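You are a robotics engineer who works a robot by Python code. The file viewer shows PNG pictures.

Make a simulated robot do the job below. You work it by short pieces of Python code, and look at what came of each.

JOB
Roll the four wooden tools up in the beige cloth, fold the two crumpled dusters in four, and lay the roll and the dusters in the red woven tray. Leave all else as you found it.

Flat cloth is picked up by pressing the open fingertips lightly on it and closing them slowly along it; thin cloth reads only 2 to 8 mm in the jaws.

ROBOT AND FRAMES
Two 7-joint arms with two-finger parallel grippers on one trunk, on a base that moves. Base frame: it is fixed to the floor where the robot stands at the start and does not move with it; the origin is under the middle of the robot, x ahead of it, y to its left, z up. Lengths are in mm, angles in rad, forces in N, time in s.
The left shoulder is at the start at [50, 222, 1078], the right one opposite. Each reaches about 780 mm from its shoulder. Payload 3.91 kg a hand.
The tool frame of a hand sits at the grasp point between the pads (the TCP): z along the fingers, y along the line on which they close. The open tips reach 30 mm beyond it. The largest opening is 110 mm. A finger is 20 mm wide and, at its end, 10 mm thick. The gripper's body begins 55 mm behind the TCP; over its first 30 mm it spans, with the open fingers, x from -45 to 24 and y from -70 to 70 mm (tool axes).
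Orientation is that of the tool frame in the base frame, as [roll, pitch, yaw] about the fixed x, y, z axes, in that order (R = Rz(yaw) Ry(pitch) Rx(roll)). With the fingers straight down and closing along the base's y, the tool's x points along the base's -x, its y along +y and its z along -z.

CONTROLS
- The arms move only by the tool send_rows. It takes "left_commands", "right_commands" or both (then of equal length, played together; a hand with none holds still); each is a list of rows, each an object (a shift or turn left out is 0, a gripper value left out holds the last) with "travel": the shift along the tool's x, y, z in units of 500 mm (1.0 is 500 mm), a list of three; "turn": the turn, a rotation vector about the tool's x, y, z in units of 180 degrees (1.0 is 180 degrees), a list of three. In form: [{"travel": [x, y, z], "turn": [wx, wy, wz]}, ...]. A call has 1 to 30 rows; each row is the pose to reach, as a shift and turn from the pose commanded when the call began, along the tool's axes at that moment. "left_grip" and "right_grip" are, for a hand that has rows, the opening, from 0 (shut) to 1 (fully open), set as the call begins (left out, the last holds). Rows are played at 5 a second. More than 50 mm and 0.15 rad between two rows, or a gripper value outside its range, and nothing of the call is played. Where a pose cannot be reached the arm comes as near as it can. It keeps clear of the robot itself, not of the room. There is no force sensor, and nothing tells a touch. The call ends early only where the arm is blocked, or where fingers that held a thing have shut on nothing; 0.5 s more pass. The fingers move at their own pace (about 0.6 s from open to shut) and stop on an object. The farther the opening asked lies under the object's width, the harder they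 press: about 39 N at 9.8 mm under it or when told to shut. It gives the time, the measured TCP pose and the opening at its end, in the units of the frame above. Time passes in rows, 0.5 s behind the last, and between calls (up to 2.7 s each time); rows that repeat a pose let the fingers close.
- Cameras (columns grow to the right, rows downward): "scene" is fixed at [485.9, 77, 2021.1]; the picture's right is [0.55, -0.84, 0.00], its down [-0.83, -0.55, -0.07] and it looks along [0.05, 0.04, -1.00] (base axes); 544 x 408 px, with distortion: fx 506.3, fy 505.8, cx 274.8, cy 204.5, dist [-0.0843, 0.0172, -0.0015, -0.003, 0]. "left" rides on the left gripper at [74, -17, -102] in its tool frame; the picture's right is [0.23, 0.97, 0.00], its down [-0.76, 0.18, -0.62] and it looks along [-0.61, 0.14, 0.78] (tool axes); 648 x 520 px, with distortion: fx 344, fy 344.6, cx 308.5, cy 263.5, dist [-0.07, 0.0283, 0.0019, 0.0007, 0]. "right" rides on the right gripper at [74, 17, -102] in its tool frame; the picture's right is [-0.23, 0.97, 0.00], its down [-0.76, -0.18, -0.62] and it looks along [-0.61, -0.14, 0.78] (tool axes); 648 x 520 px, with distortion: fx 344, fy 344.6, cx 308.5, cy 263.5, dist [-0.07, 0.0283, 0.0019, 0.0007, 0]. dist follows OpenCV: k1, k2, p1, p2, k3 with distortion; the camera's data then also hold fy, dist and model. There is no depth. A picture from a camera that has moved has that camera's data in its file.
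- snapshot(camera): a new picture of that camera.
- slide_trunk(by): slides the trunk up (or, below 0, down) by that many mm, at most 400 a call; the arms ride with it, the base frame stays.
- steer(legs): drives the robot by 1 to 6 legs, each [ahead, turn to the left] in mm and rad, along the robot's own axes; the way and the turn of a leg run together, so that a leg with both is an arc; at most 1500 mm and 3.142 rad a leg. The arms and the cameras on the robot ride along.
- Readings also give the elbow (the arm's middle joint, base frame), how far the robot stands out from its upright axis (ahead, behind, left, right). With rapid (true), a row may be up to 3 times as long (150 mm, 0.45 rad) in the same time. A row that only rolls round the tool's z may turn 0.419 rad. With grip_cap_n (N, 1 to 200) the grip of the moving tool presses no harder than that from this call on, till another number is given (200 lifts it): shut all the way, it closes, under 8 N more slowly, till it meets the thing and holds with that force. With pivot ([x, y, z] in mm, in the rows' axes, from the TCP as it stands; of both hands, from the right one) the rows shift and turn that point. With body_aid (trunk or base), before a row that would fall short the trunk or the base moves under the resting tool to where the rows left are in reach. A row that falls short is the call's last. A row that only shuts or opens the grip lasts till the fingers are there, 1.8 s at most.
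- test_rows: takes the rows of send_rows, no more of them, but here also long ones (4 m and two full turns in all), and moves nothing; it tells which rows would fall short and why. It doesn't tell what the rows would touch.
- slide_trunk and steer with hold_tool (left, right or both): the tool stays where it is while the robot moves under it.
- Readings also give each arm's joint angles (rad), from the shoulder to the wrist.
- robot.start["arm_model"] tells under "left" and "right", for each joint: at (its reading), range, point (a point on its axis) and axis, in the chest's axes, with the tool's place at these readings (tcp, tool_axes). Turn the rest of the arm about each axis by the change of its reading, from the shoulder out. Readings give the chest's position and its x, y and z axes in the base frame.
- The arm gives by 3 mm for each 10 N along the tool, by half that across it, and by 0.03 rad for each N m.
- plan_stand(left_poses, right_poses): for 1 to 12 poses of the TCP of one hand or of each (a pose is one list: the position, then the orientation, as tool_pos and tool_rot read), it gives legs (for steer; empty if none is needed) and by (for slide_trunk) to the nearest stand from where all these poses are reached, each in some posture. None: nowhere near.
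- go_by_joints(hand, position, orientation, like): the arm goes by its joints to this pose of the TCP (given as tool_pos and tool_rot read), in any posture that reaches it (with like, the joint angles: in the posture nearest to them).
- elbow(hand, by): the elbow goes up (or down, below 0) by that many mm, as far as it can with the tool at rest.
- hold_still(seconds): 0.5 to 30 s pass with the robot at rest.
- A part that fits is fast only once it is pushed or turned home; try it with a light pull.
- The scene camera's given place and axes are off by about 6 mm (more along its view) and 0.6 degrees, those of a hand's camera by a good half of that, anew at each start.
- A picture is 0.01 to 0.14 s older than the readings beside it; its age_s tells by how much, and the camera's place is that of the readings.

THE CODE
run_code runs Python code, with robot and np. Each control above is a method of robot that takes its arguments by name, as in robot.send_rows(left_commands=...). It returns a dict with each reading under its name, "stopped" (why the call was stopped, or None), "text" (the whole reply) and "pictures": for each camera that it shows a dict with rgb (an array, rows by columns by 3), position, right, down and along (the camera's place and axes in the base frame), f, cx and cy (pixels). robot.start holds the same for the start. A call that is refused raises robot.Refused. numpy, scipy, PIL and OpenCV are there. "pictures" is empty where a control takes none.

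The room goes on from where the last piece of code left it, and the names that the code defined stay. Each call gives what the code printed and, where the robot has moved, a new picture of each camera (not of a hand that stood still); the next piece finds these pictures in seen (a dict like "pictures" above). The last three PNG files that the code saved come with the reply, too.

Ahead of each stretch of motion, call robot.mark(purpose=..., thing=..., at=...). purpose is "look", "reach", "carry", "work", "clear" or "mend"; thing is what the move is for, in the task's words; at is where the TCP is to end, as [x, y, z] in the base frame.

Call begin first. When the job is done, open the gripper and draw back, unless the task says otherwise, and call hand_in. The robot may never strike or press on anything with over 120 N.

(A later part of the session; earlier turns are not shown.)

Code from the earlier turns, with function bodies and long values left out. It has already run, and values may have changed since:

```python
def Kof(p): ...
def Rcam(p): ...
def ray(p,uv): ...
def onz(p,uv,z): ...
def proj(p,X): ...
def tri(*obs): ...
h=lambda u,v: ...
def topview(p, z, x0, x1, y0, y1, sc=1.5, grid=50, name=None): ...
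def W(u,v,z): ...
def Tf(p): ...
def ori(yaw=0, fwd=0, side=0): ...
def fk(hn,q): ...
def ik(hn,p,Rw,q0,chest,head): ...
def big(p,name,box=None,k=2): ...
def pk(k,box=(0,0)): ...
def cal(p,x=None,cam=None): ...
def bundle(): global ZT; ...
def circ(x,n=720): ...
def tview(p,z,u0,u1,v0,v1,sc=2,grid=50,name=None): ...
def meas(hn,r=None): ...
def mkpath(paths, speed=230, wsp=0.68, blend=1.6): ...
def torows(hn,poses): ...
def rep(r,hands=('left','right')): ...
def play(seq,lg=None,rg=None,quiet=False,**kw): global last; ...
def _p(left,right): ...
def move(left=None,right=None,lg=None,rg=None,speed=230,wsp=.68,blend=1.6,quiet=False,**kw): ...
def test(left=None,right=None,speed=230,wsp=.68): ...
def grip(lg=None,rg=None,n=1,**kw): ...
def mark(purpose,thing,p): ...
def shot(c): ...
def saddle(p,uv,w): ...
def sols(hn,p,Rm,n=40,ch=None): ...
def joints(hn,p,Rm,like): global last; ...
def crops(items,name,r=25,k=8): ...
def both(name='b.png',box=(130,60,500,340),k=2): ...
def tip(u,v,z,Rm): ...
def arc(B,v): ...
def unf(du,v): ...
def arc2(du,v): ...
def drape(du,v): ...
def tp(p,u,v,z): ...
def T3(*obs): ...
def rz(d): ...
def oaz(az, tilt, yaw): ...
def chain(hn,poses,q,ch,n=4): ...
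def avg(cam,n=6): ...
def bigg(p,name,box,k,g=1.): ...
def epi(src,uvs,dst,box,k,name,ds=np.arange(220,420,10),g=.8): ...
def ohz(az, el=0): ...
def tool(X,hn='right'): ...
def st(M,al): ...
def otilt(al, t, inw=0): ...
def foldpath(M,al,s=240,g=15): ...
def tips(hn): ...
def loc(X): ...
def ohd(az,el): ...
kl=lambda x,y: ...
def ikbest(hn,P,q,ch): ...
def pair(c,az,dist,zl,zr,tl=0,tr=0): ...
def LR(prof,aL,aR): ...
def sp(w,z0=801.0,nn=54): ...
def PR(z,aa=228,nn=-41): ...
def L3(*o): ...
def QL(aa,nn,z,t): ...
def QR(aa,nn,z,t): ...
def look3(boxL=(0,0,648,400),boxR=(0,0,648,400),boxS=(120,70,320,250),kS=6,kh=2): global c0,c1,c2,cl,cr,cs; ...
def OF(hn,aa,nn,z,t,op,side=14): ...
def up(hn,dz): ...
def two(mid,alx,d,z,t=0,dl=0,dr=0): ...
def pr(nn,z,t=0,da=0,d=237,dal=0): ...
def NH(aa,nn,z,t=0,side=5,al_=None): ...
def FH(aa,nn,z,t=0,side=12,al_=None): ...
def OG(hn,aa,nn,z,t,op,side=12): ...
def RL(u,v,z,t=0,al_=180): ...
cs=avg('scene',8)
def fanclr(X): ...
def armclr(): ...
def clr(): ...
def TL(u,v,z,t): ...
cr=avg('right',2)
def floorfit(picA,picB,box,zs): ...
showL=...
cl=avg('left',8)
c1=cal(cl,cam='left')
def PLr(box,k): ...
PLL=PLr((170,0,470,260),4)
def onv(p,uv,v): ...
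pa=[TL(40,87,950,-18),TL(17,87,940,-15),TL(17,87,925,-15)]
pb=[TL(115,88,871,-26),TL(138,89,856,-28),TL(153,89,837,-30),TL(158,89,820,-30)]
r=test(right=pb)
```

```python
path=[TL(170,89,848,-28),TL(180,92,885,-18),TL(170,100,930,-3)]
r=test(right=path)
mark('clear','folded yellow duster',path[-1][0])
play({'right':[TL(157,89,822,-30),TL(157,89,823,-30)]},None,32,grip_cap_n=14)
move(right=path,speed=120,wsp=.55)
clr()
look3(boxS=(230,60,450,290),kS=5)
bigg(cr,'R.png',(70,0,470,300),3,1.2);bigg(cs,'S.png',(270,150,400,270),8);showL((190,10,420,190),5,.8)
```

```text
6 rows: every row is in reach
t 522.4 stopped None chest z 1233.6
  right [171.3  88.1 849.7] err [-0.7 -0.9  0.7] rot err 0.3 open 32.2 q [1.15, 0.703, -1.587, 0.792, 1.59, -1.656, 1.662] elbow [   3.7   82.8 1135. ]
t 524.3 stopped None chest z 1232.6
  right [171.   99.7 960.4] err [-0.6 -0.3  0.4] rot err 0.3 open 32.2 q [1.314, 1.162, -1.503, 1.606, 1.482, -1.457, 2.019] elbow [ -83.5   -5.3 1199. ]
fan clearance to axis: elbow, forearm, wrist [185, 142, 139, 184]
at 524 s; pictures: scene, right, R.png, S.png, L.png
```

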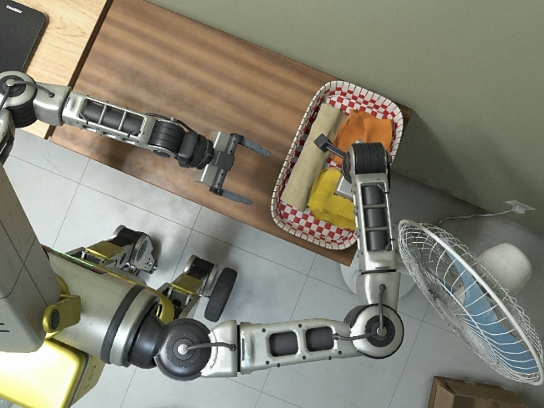

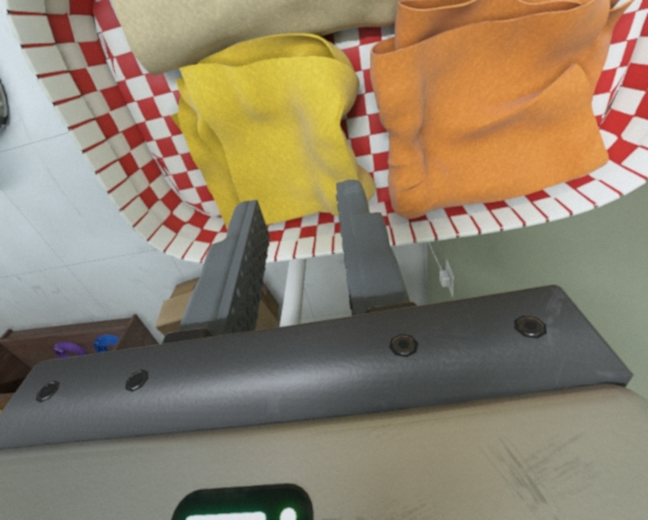

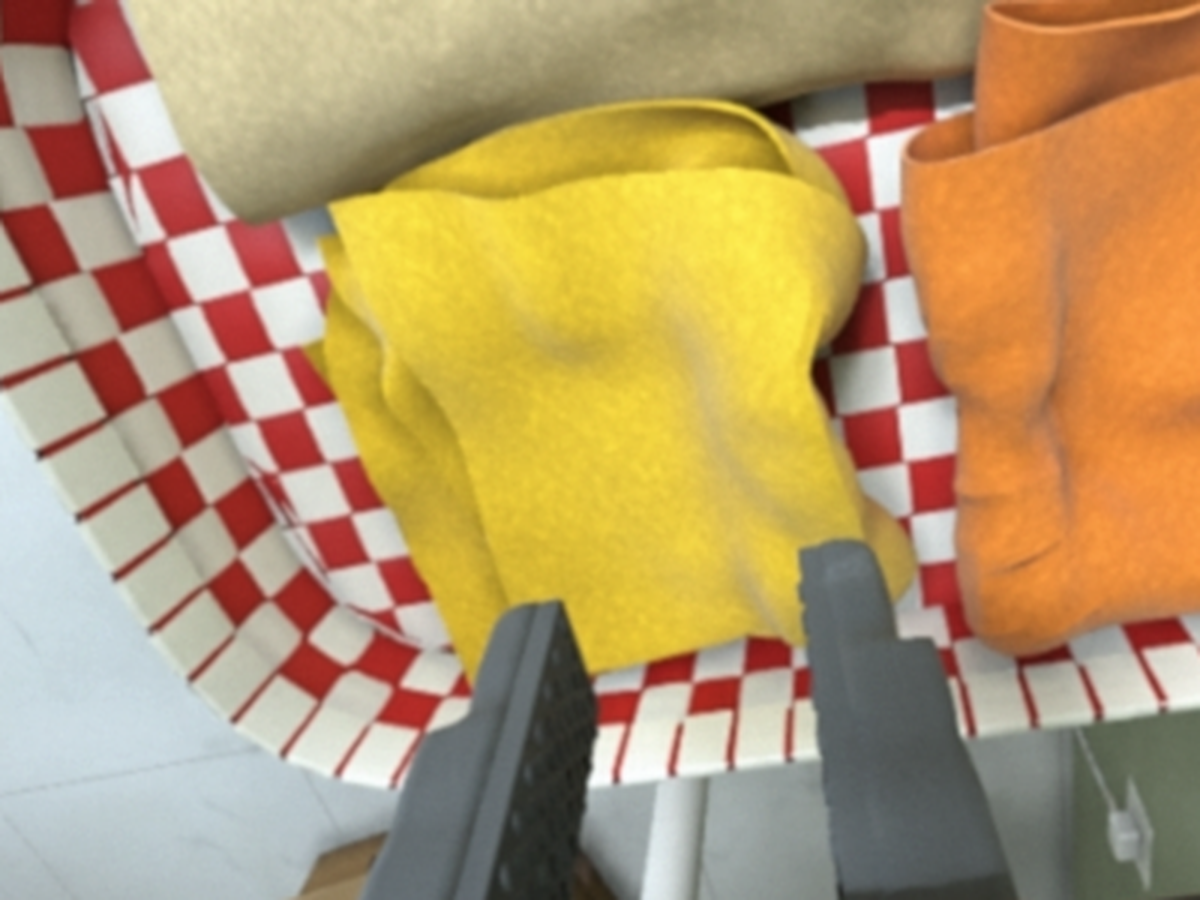

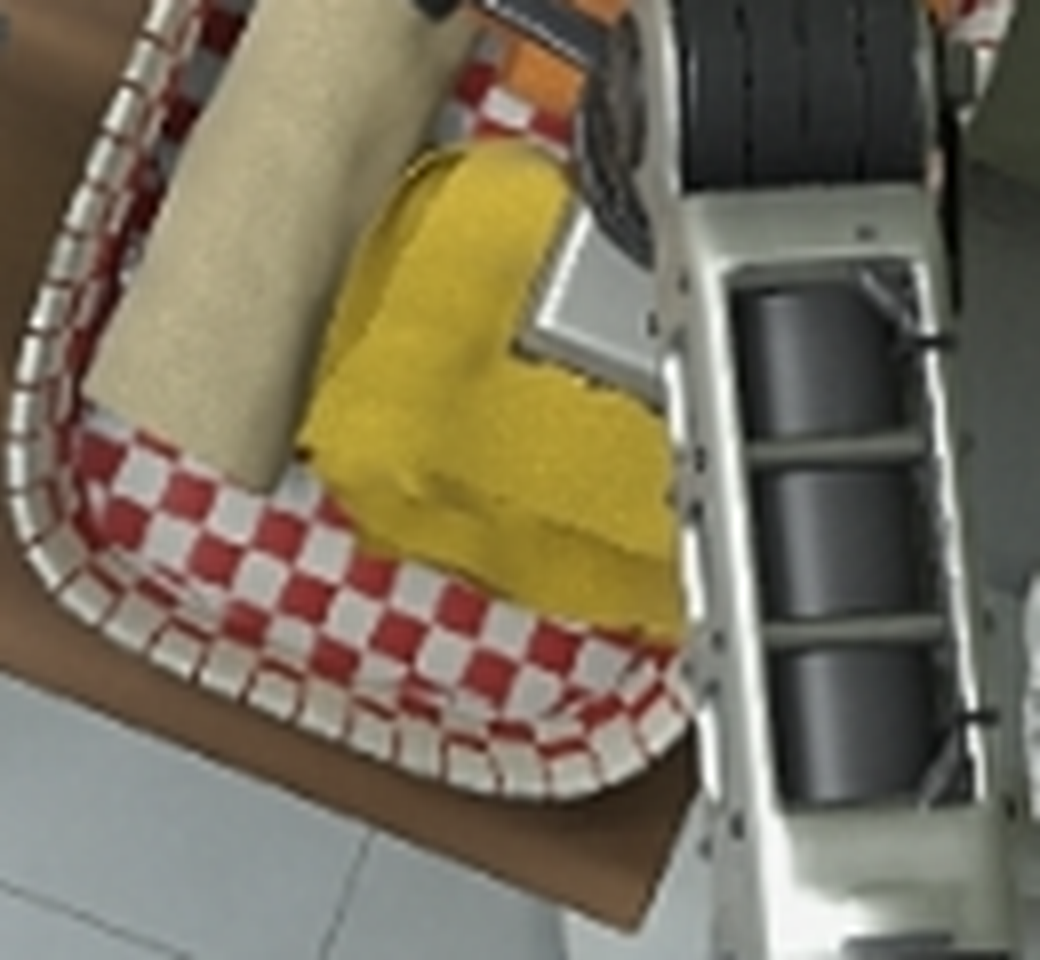

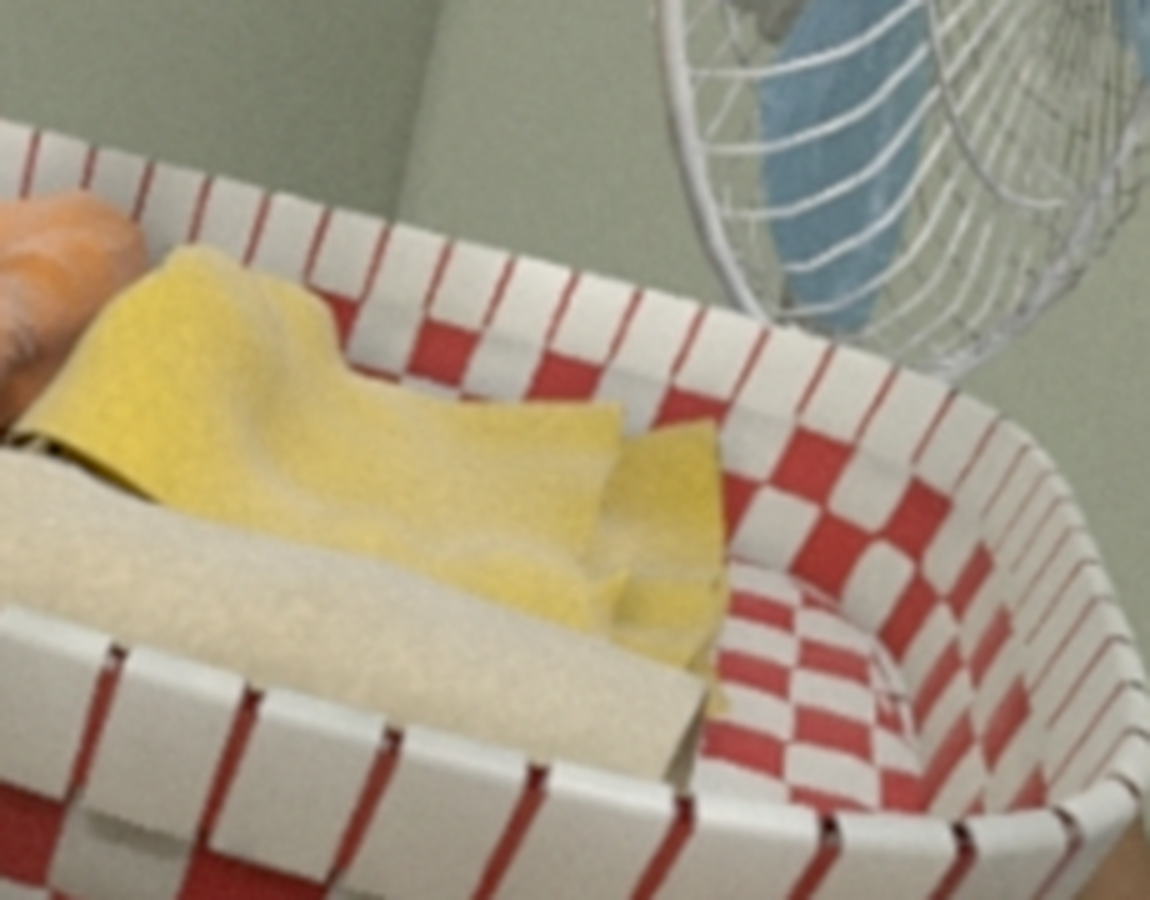

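```python
cr=avg('right',6); c2=cal(cr,cam='right'); cl=avg('left',6); c1=cal(cl,cam='left'); cs=avg('scene',6); c0=cal(cs,cam='scene')
PR=pk(3,(70,0)); PLL=PLr((190,10,420,190),5); PS8=pk(8,(270,150))
print('L1 corner',end=' ');T3((c2,PR(330,203)),(c0,PS8(298,445)))
print('L4 corner',end=' ');T3((c2,PR(305,347)),(c1,PLL(725,708)))
print('bump',end=' ');T3((c2,PR(388,385)),(c1,PLL(630,572)))
print('2nd corner',[Tf(onz(c2,PR(320,240),z)).round() for z in (806,812)])
for nm,uv in (('ridge top',(195,245)),('ridge far',(310,285)),('hood edge',(25,432)),('top loop corner',(622,405)),('bottom loop corner',(717,422))):
    print(nm,[onv(c1,PLL(*uv),v) for v in (135,85,30)])
bigg(cr,'Y.png',(160,20,390,235),6,1.5)
tview(c2,815,40,260,0,180,sc=5,grid=20,name='T.png')
bigg(cr,'Y2.png',(165,50,245,150),12,1.5)
```

```text
L1 corner [ 92.1 152.5 813.2] [0.6, 0.6]
L4 corner [ 70.2 125.4 810.1] [0.8, 0.8]
bump [ 90.9 115.  822.9] [1.8, 1.8]
2nd corner [array([ 83., 146., 806.]), array([ 86., 147., 812.])]
ridge top [array([171., 135., 865.]), array([187.,  85., 852.]), array([205.,  30., 837.])]
ridge far [array([150., 135., 863.]), array([162.,  85., 850.]), array([176.,  30., 835.])]
hood edge [array([194., 135., 827.]), array([214.,  85., 808.]), array([236.,  30., 786.])]
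top loop corner [array([ 95., 135., 857.]), array([ 98.,  85., 842.]), array([101.,  30., 826.])]
bottom loop corner [array([ 79., 135., 858.]), array([ 80.,  85., 843.]), array([ 80.,  30., 828.])]
at 524 s; pictures: Y.png, T.png, Y2.png
```

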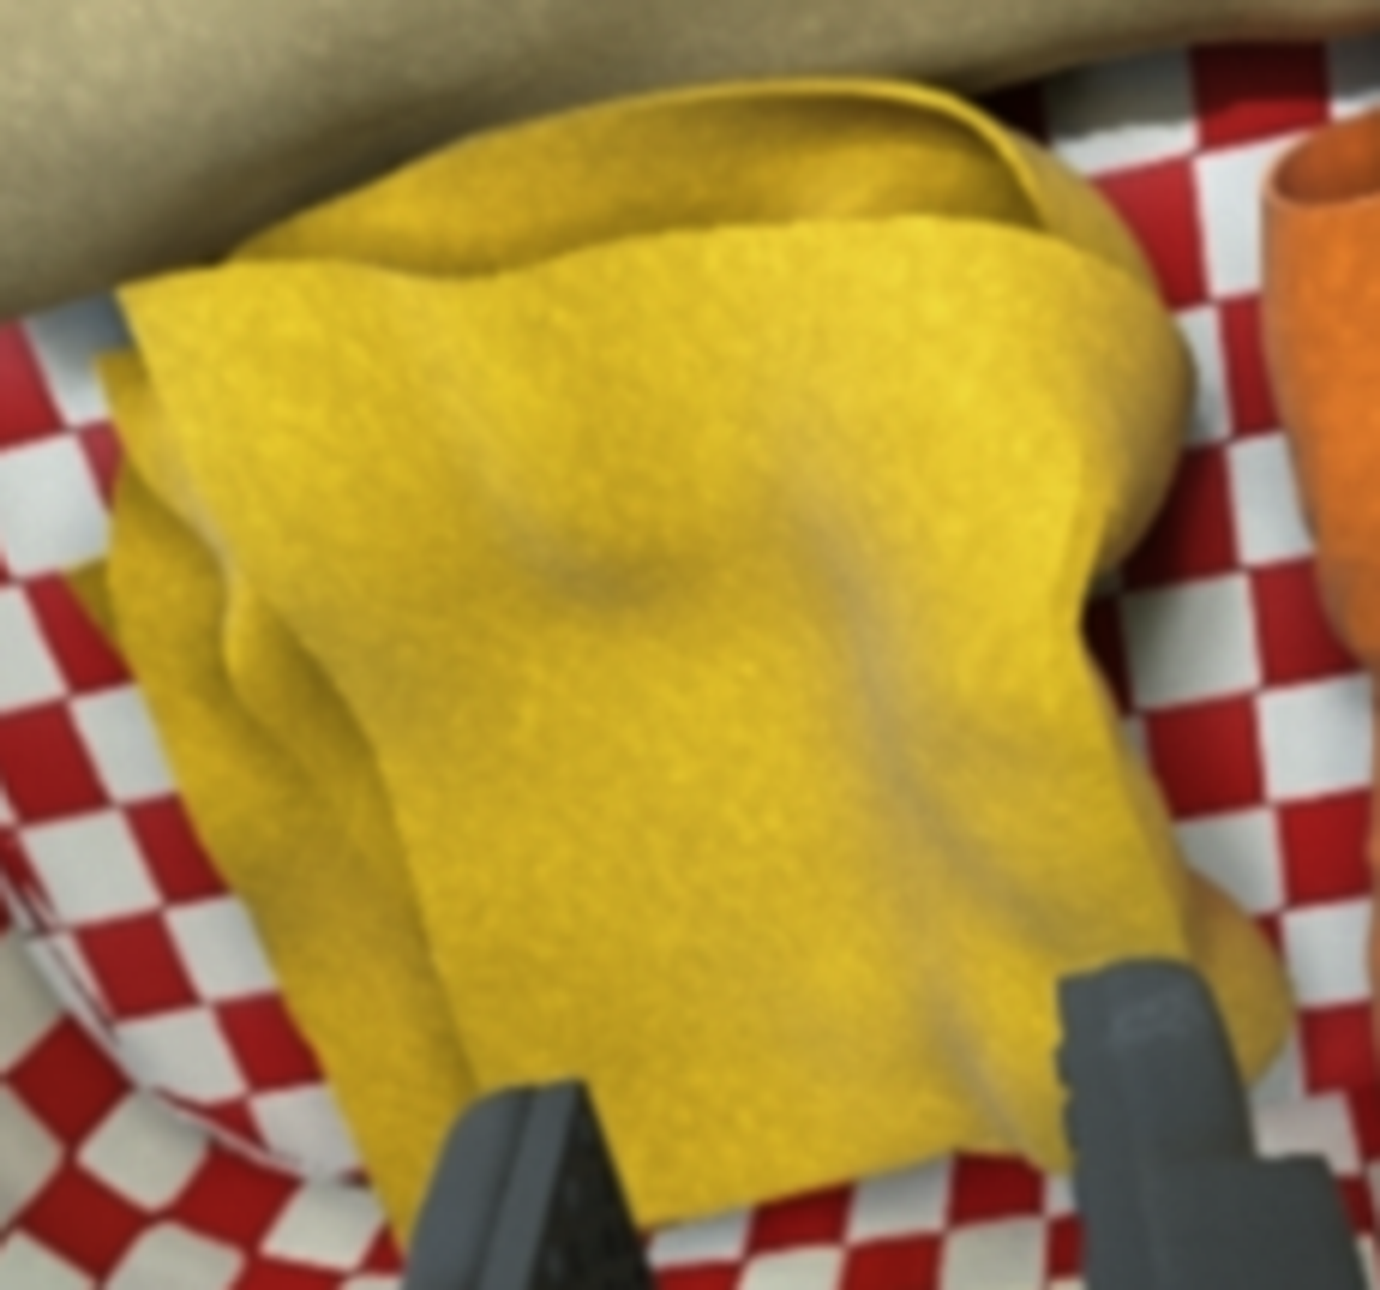

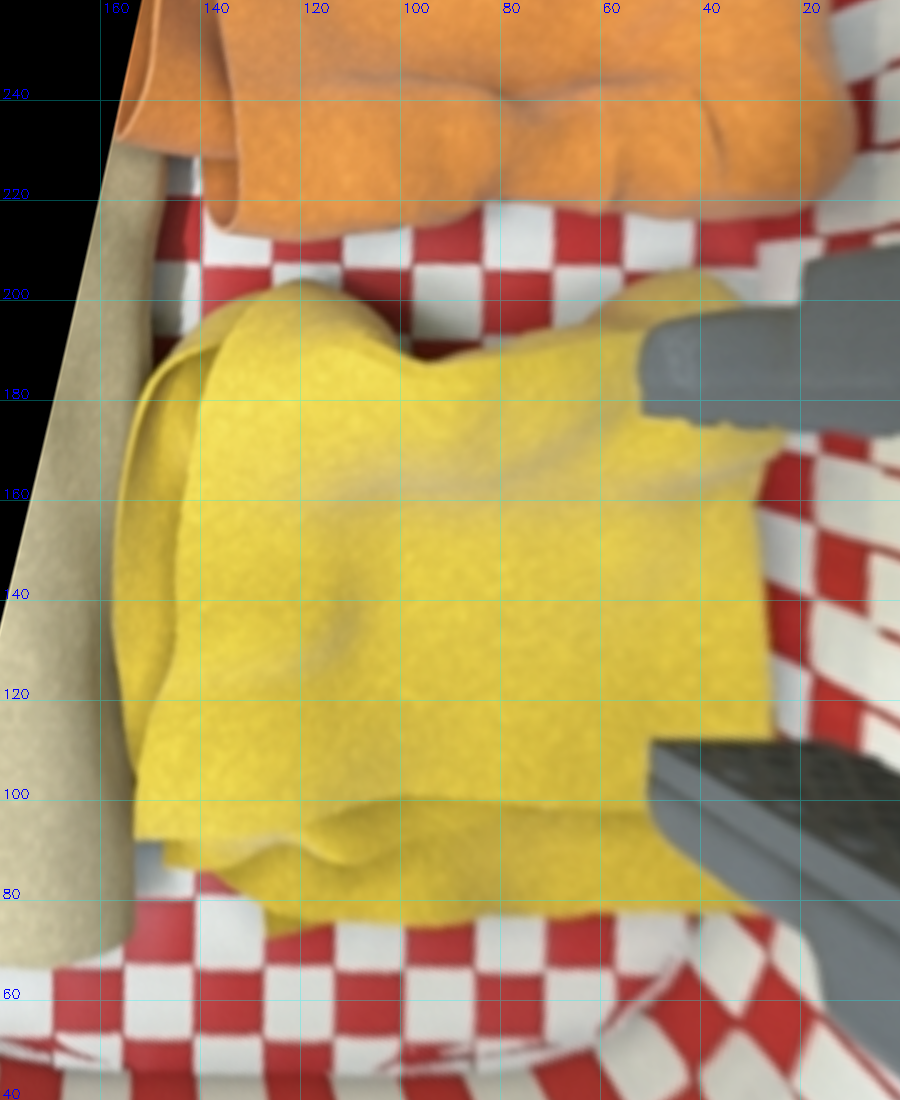

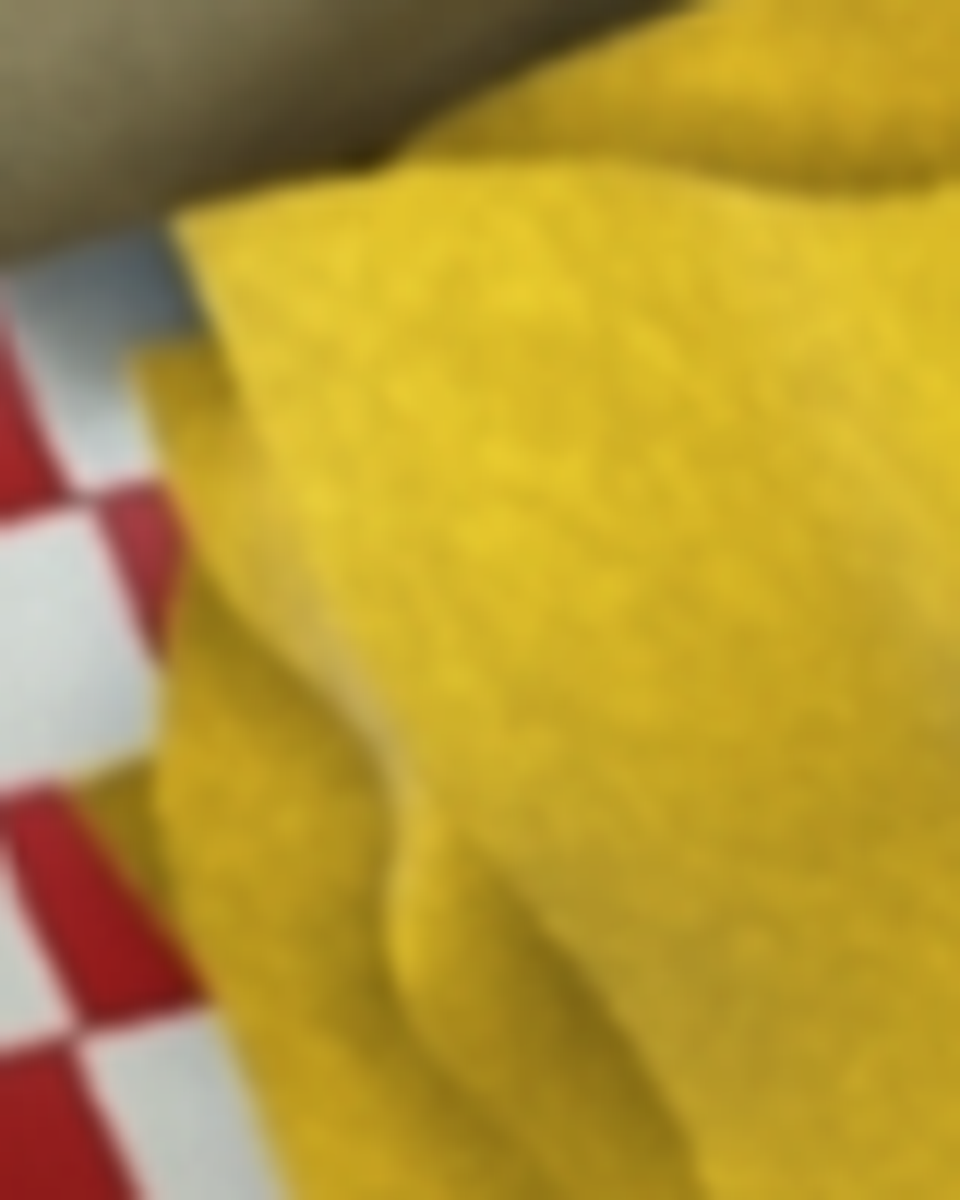

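```python
mark('work','folded yellow duster',TL(178,89,815,-3)[0])
seq=[TL(176,96,908,-3),TL(182,92,884,-3),TL(185,90,866,-3),TL(185,89,853,-3),TL(184,89,842,-3),TL(182,89,832,-3),TL(180,89,823,-3),TL(178,89,816,-3),TL(177,89,814,-3)]
play({'right':seq},None,0,grip_cap_n=200)
look3(boxS=(230,60,450,290),kS=5)
bigg(cr,'R.png',(0,0,560,360),2,1.2);bigg(cs,'S.png',(270,150,400,270),8);showL((190,10,420,190),5,.8)
```

```text
t 526.6 stopped None chest z 1232.2
  right [178.   88.5 844.4] err [-0.6 -0.5  0.4] rot err 0.3 open 0.0 q [1.124, 1.028, -1.587, 1.356, 1.436, -1.187, 1.929] elbow [ -62.1   16.  1158. ]
at 527 s; pictures: scene, right, R.png, S.png, L.png
```

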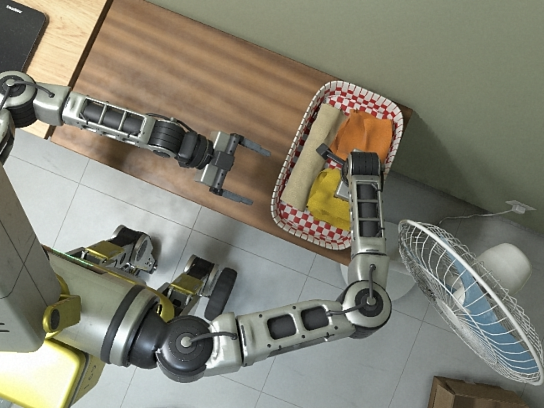

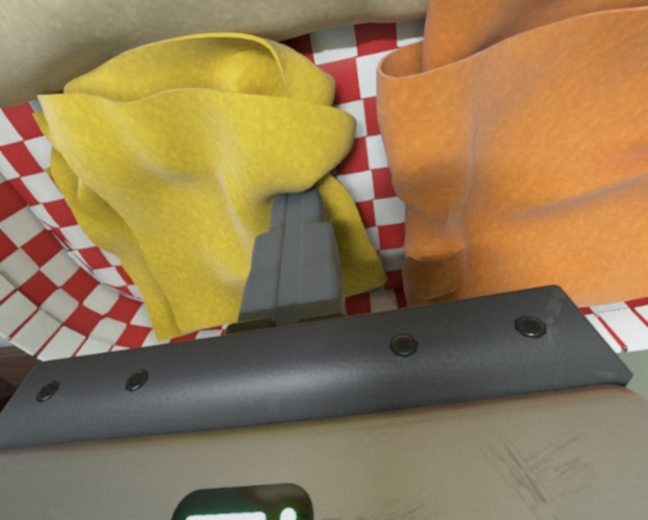

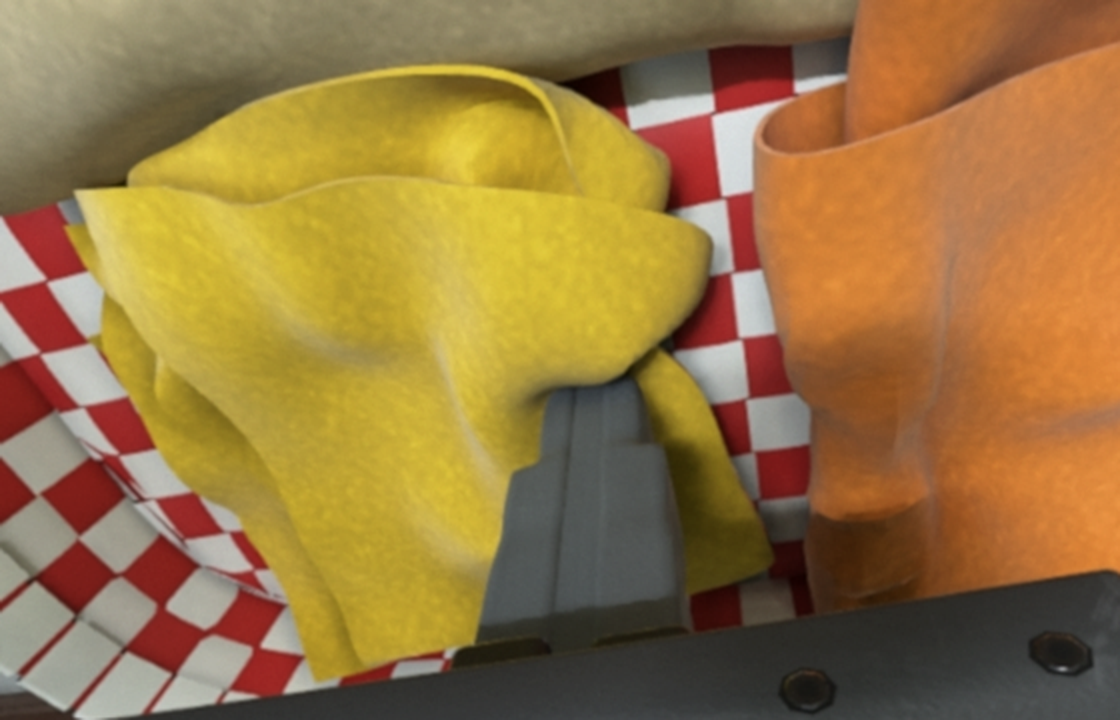

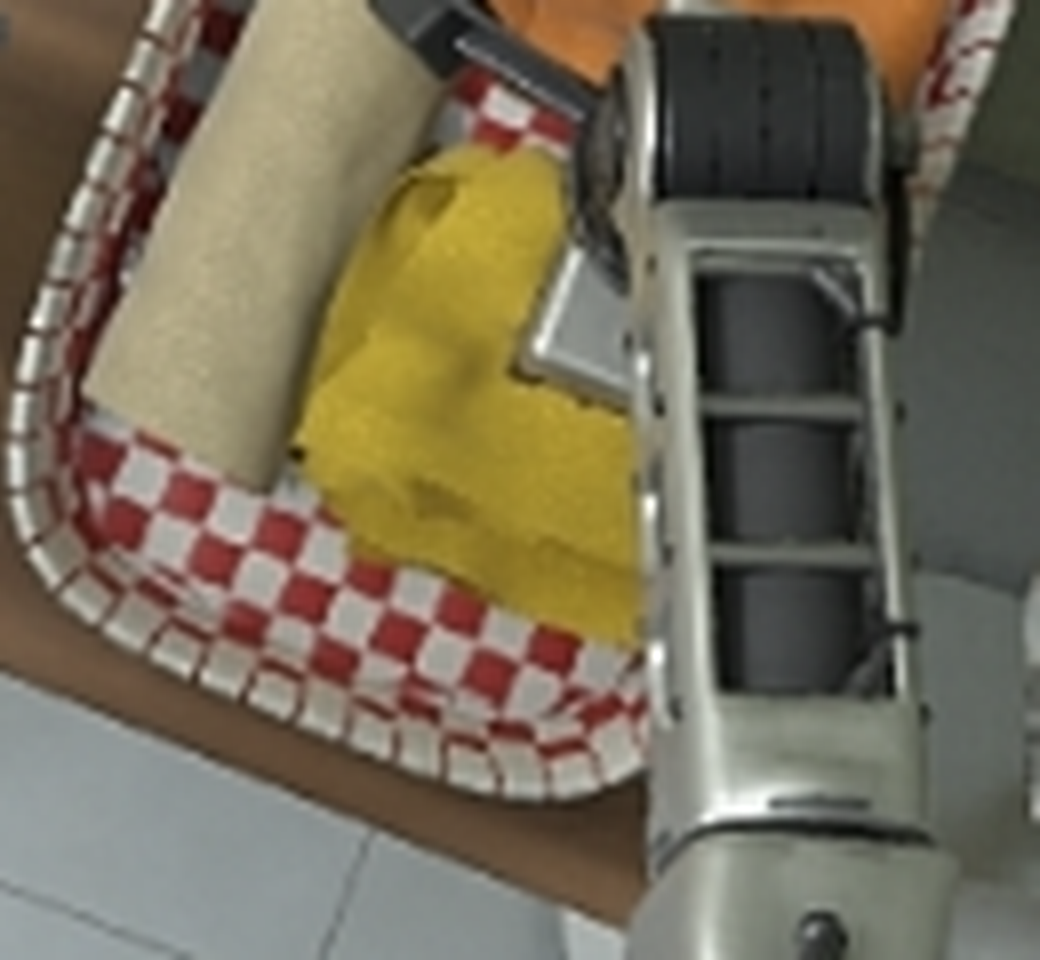

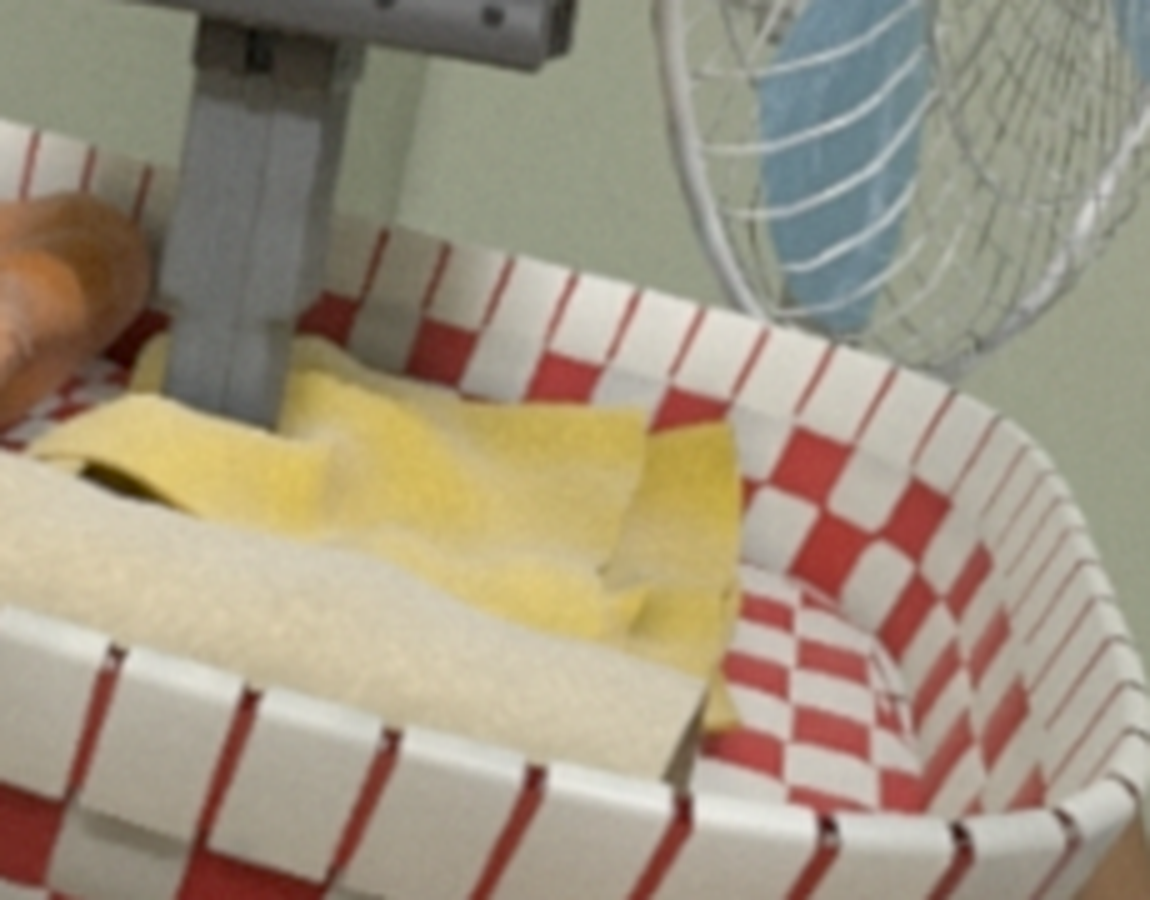

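```python
mark('clear','folded yellow duster',TL(165,104,935,-3)[0])
play({'right':[TL(177,89,820,-3),TL(177,89,832,-3),TL(176,90,855,-3),TL(172,95,890,-3),TL(167,101,922,-3),TL(165,104,935,-3)]})
look3(boxS=(230,60,450,290),kS=5)
bigg(cr,'R.png',(110,0,450,260),4,1.3);bigg(cs,'S.png',(270,150,400,270),8);showL((190,10,420,190),5,.8)
```

```text
t 528.2 stopped None chest z 1232.2
  right [166.1 103.3 965.5] err [-0.5 -0.7  0.5] rot err 0.3 open 0.0 q [1.3, 1.175, -1.471, 1.641, 1.477, -1.478, 2.039] elbow [ -86.8   -6.7 1198. ]
at 528 s; pictures: scene, right, R.png, S.png, L.png
```

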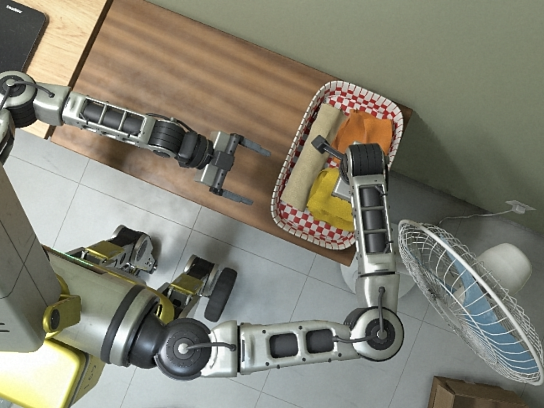

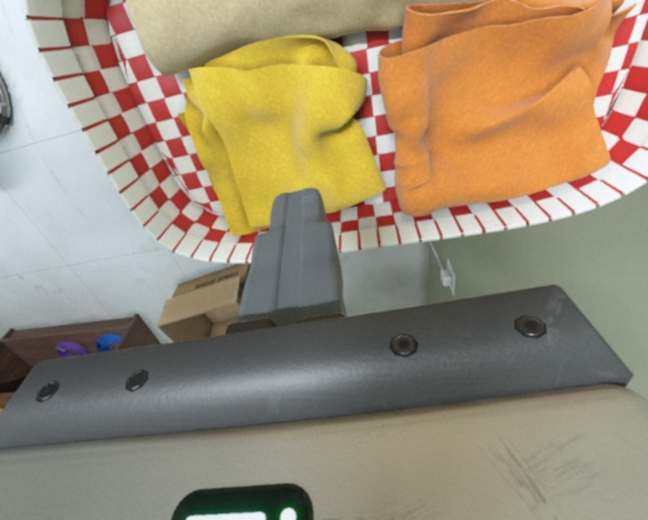

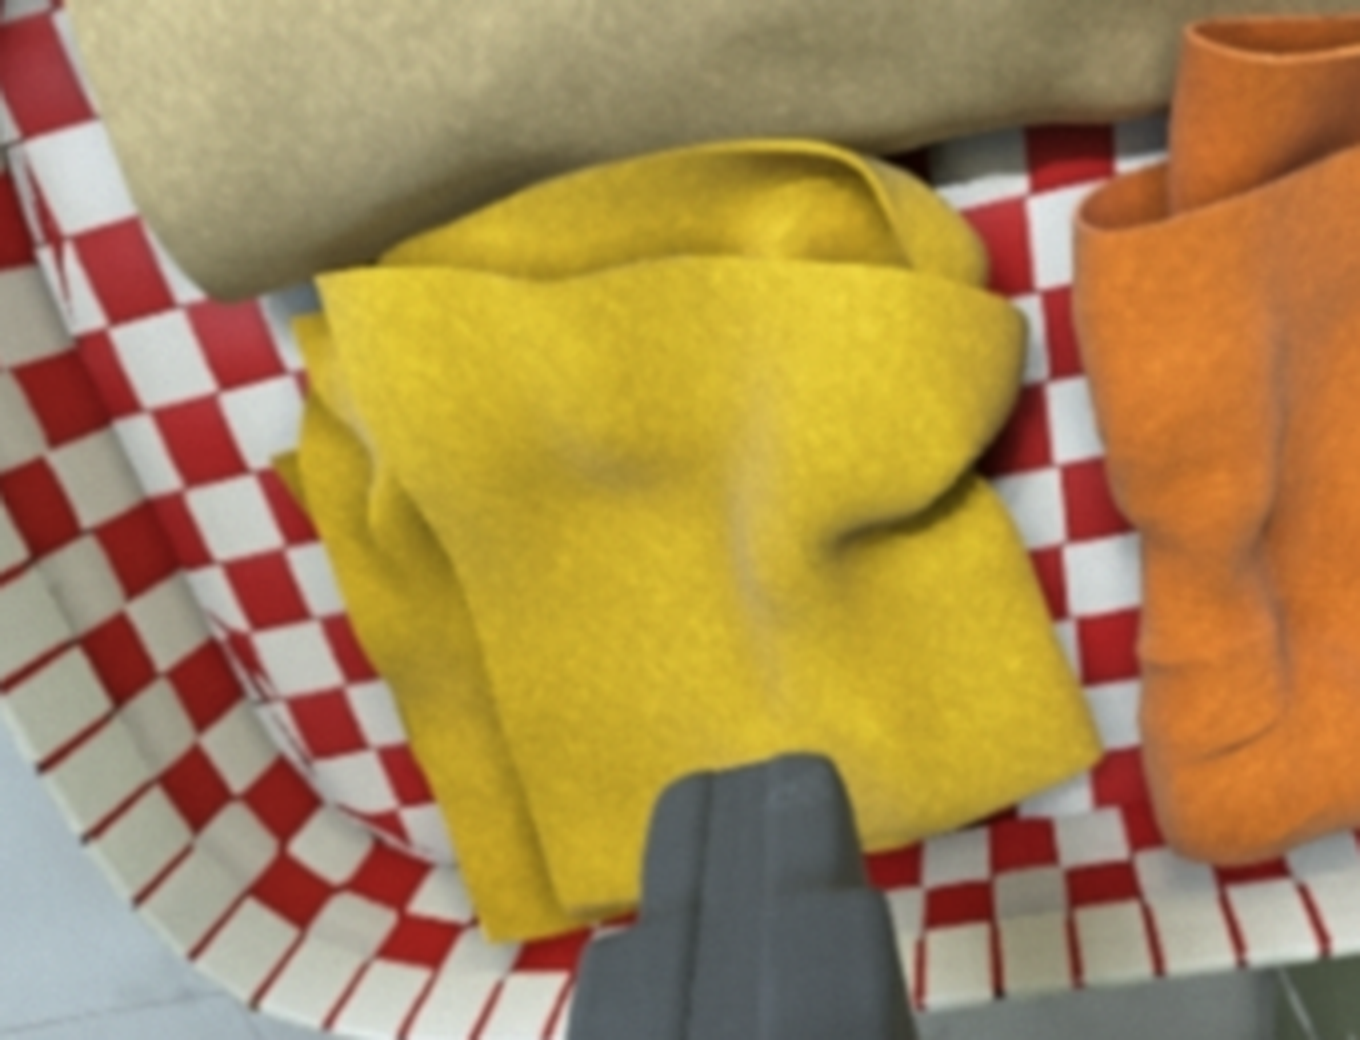

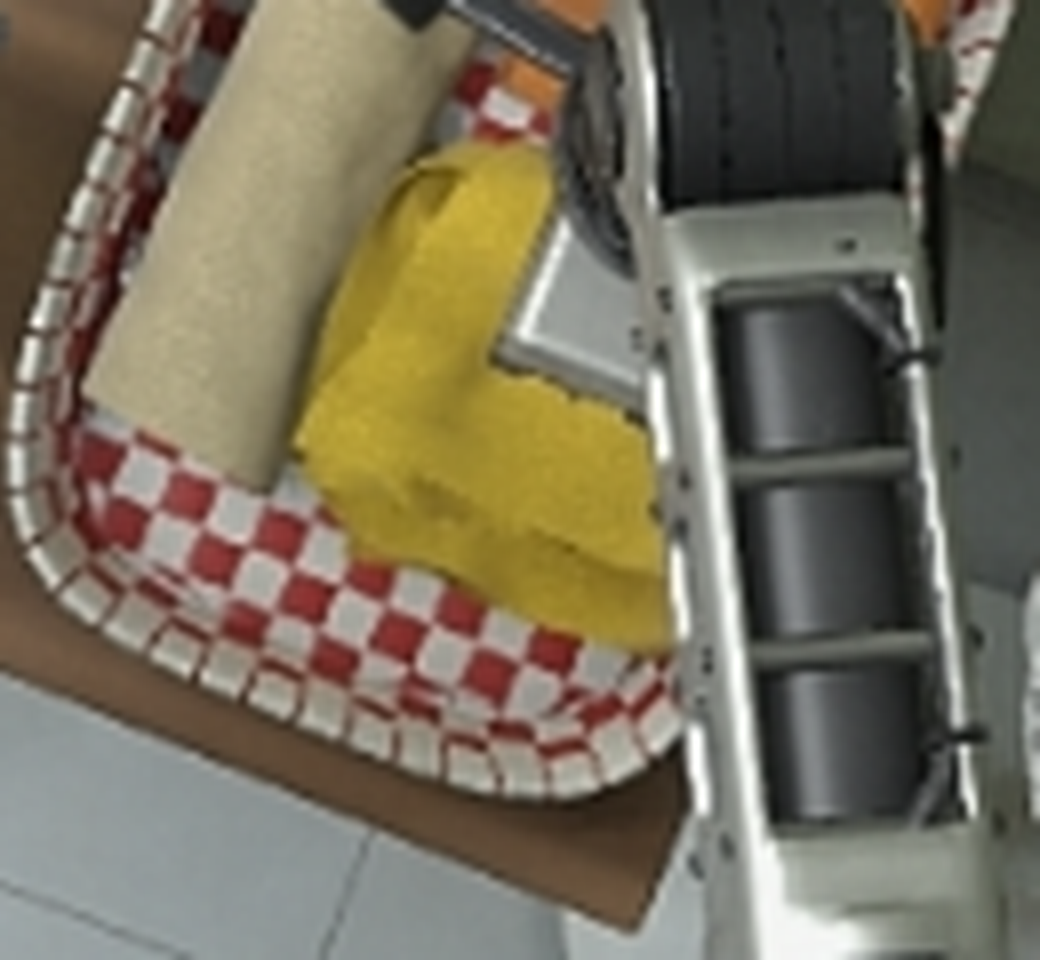

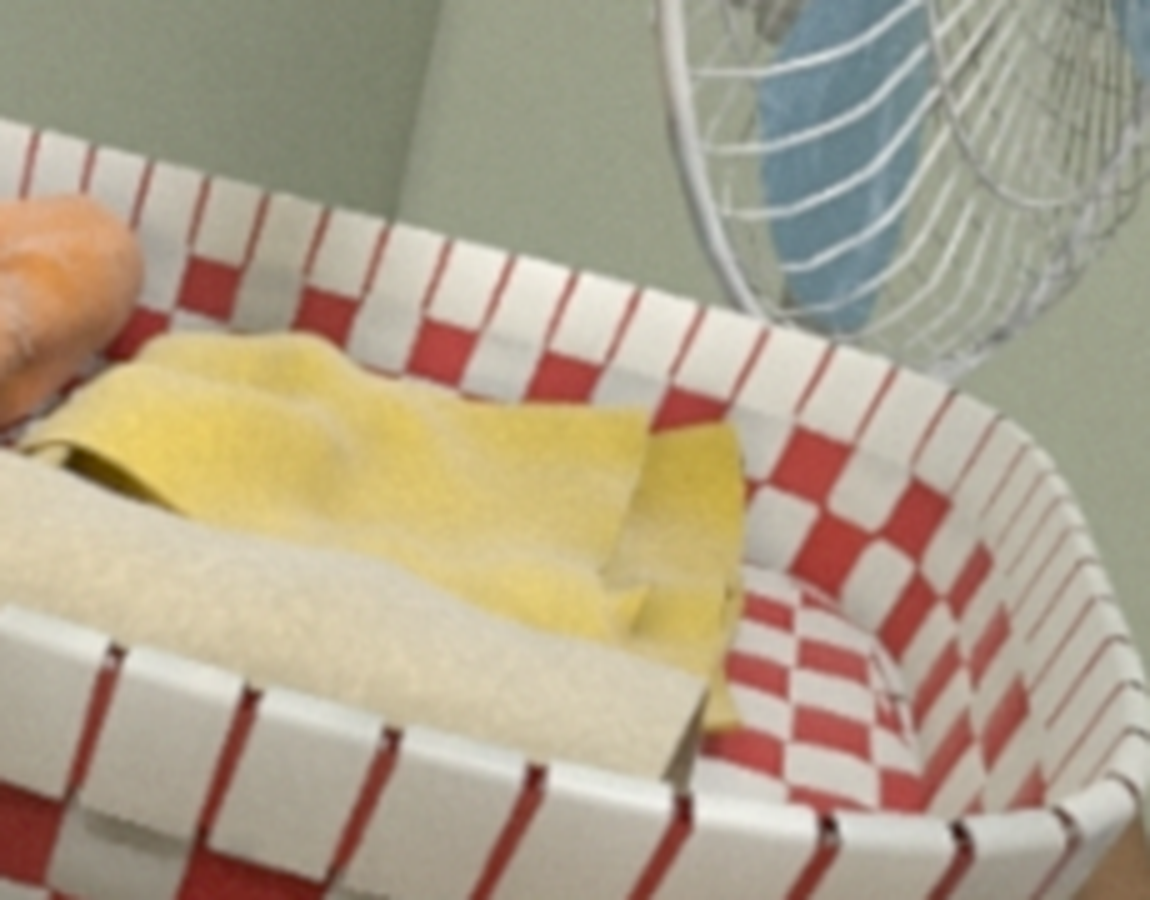

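```python
showL((330,60,620,220),4,.8,'L0.png')
pL=[tip(100,400,955,otilt(92,0,-50)),tip(95,600,990,otilt(92,0,-30))]
pR=[tip(155,150,985,otilt(95,0,0)),tip(120,300,1020,otilt(110,0,-8))]
r=test(left=pL,right=pR)
if 'every row is in reach' in r['text']:
    mark('clear','red woven tray',pR[-1][0])
    move(left=pL,right=pR,rg=90,speed=230)
    clr()
    cs=avg('scene',6); c0=cal(cs,cam='scene'); cr=avg('right',4); c2=cal(cr,cam='right')
    bigg(cs,'S.png',(230,60,450,290),5); bigg(cr,'R.png',(0,0,648,400),2)
```

```text
9 rows: every row is in reach
t 530.5 stopped None chest z 1232.5
  left [  94.4  614.9 1016. ] err [-0.  -0.1  0. ] rot err 0.2 open 100.4 q [1.552, 1.065, -1.744, 2.162, 1.716, -0.951, -0.525] elbow [ -53.5  955.3 1226. ]
  right [ 117.5  303.4 1050.3] err [-1.1 -0.6  0.6] rot err 0.3 open 90.1 q [1.504, 0.803, -1.473, 2.082, 1.464, -1.751, 2.487] elbow [   5.4   60.1 1220. ]
fan clearance to axis: elbow, forearm, wrist [181, 247, 324, 409]
at 530 s; pictures: scene, right, left, L0.png, S.png, R.png
```

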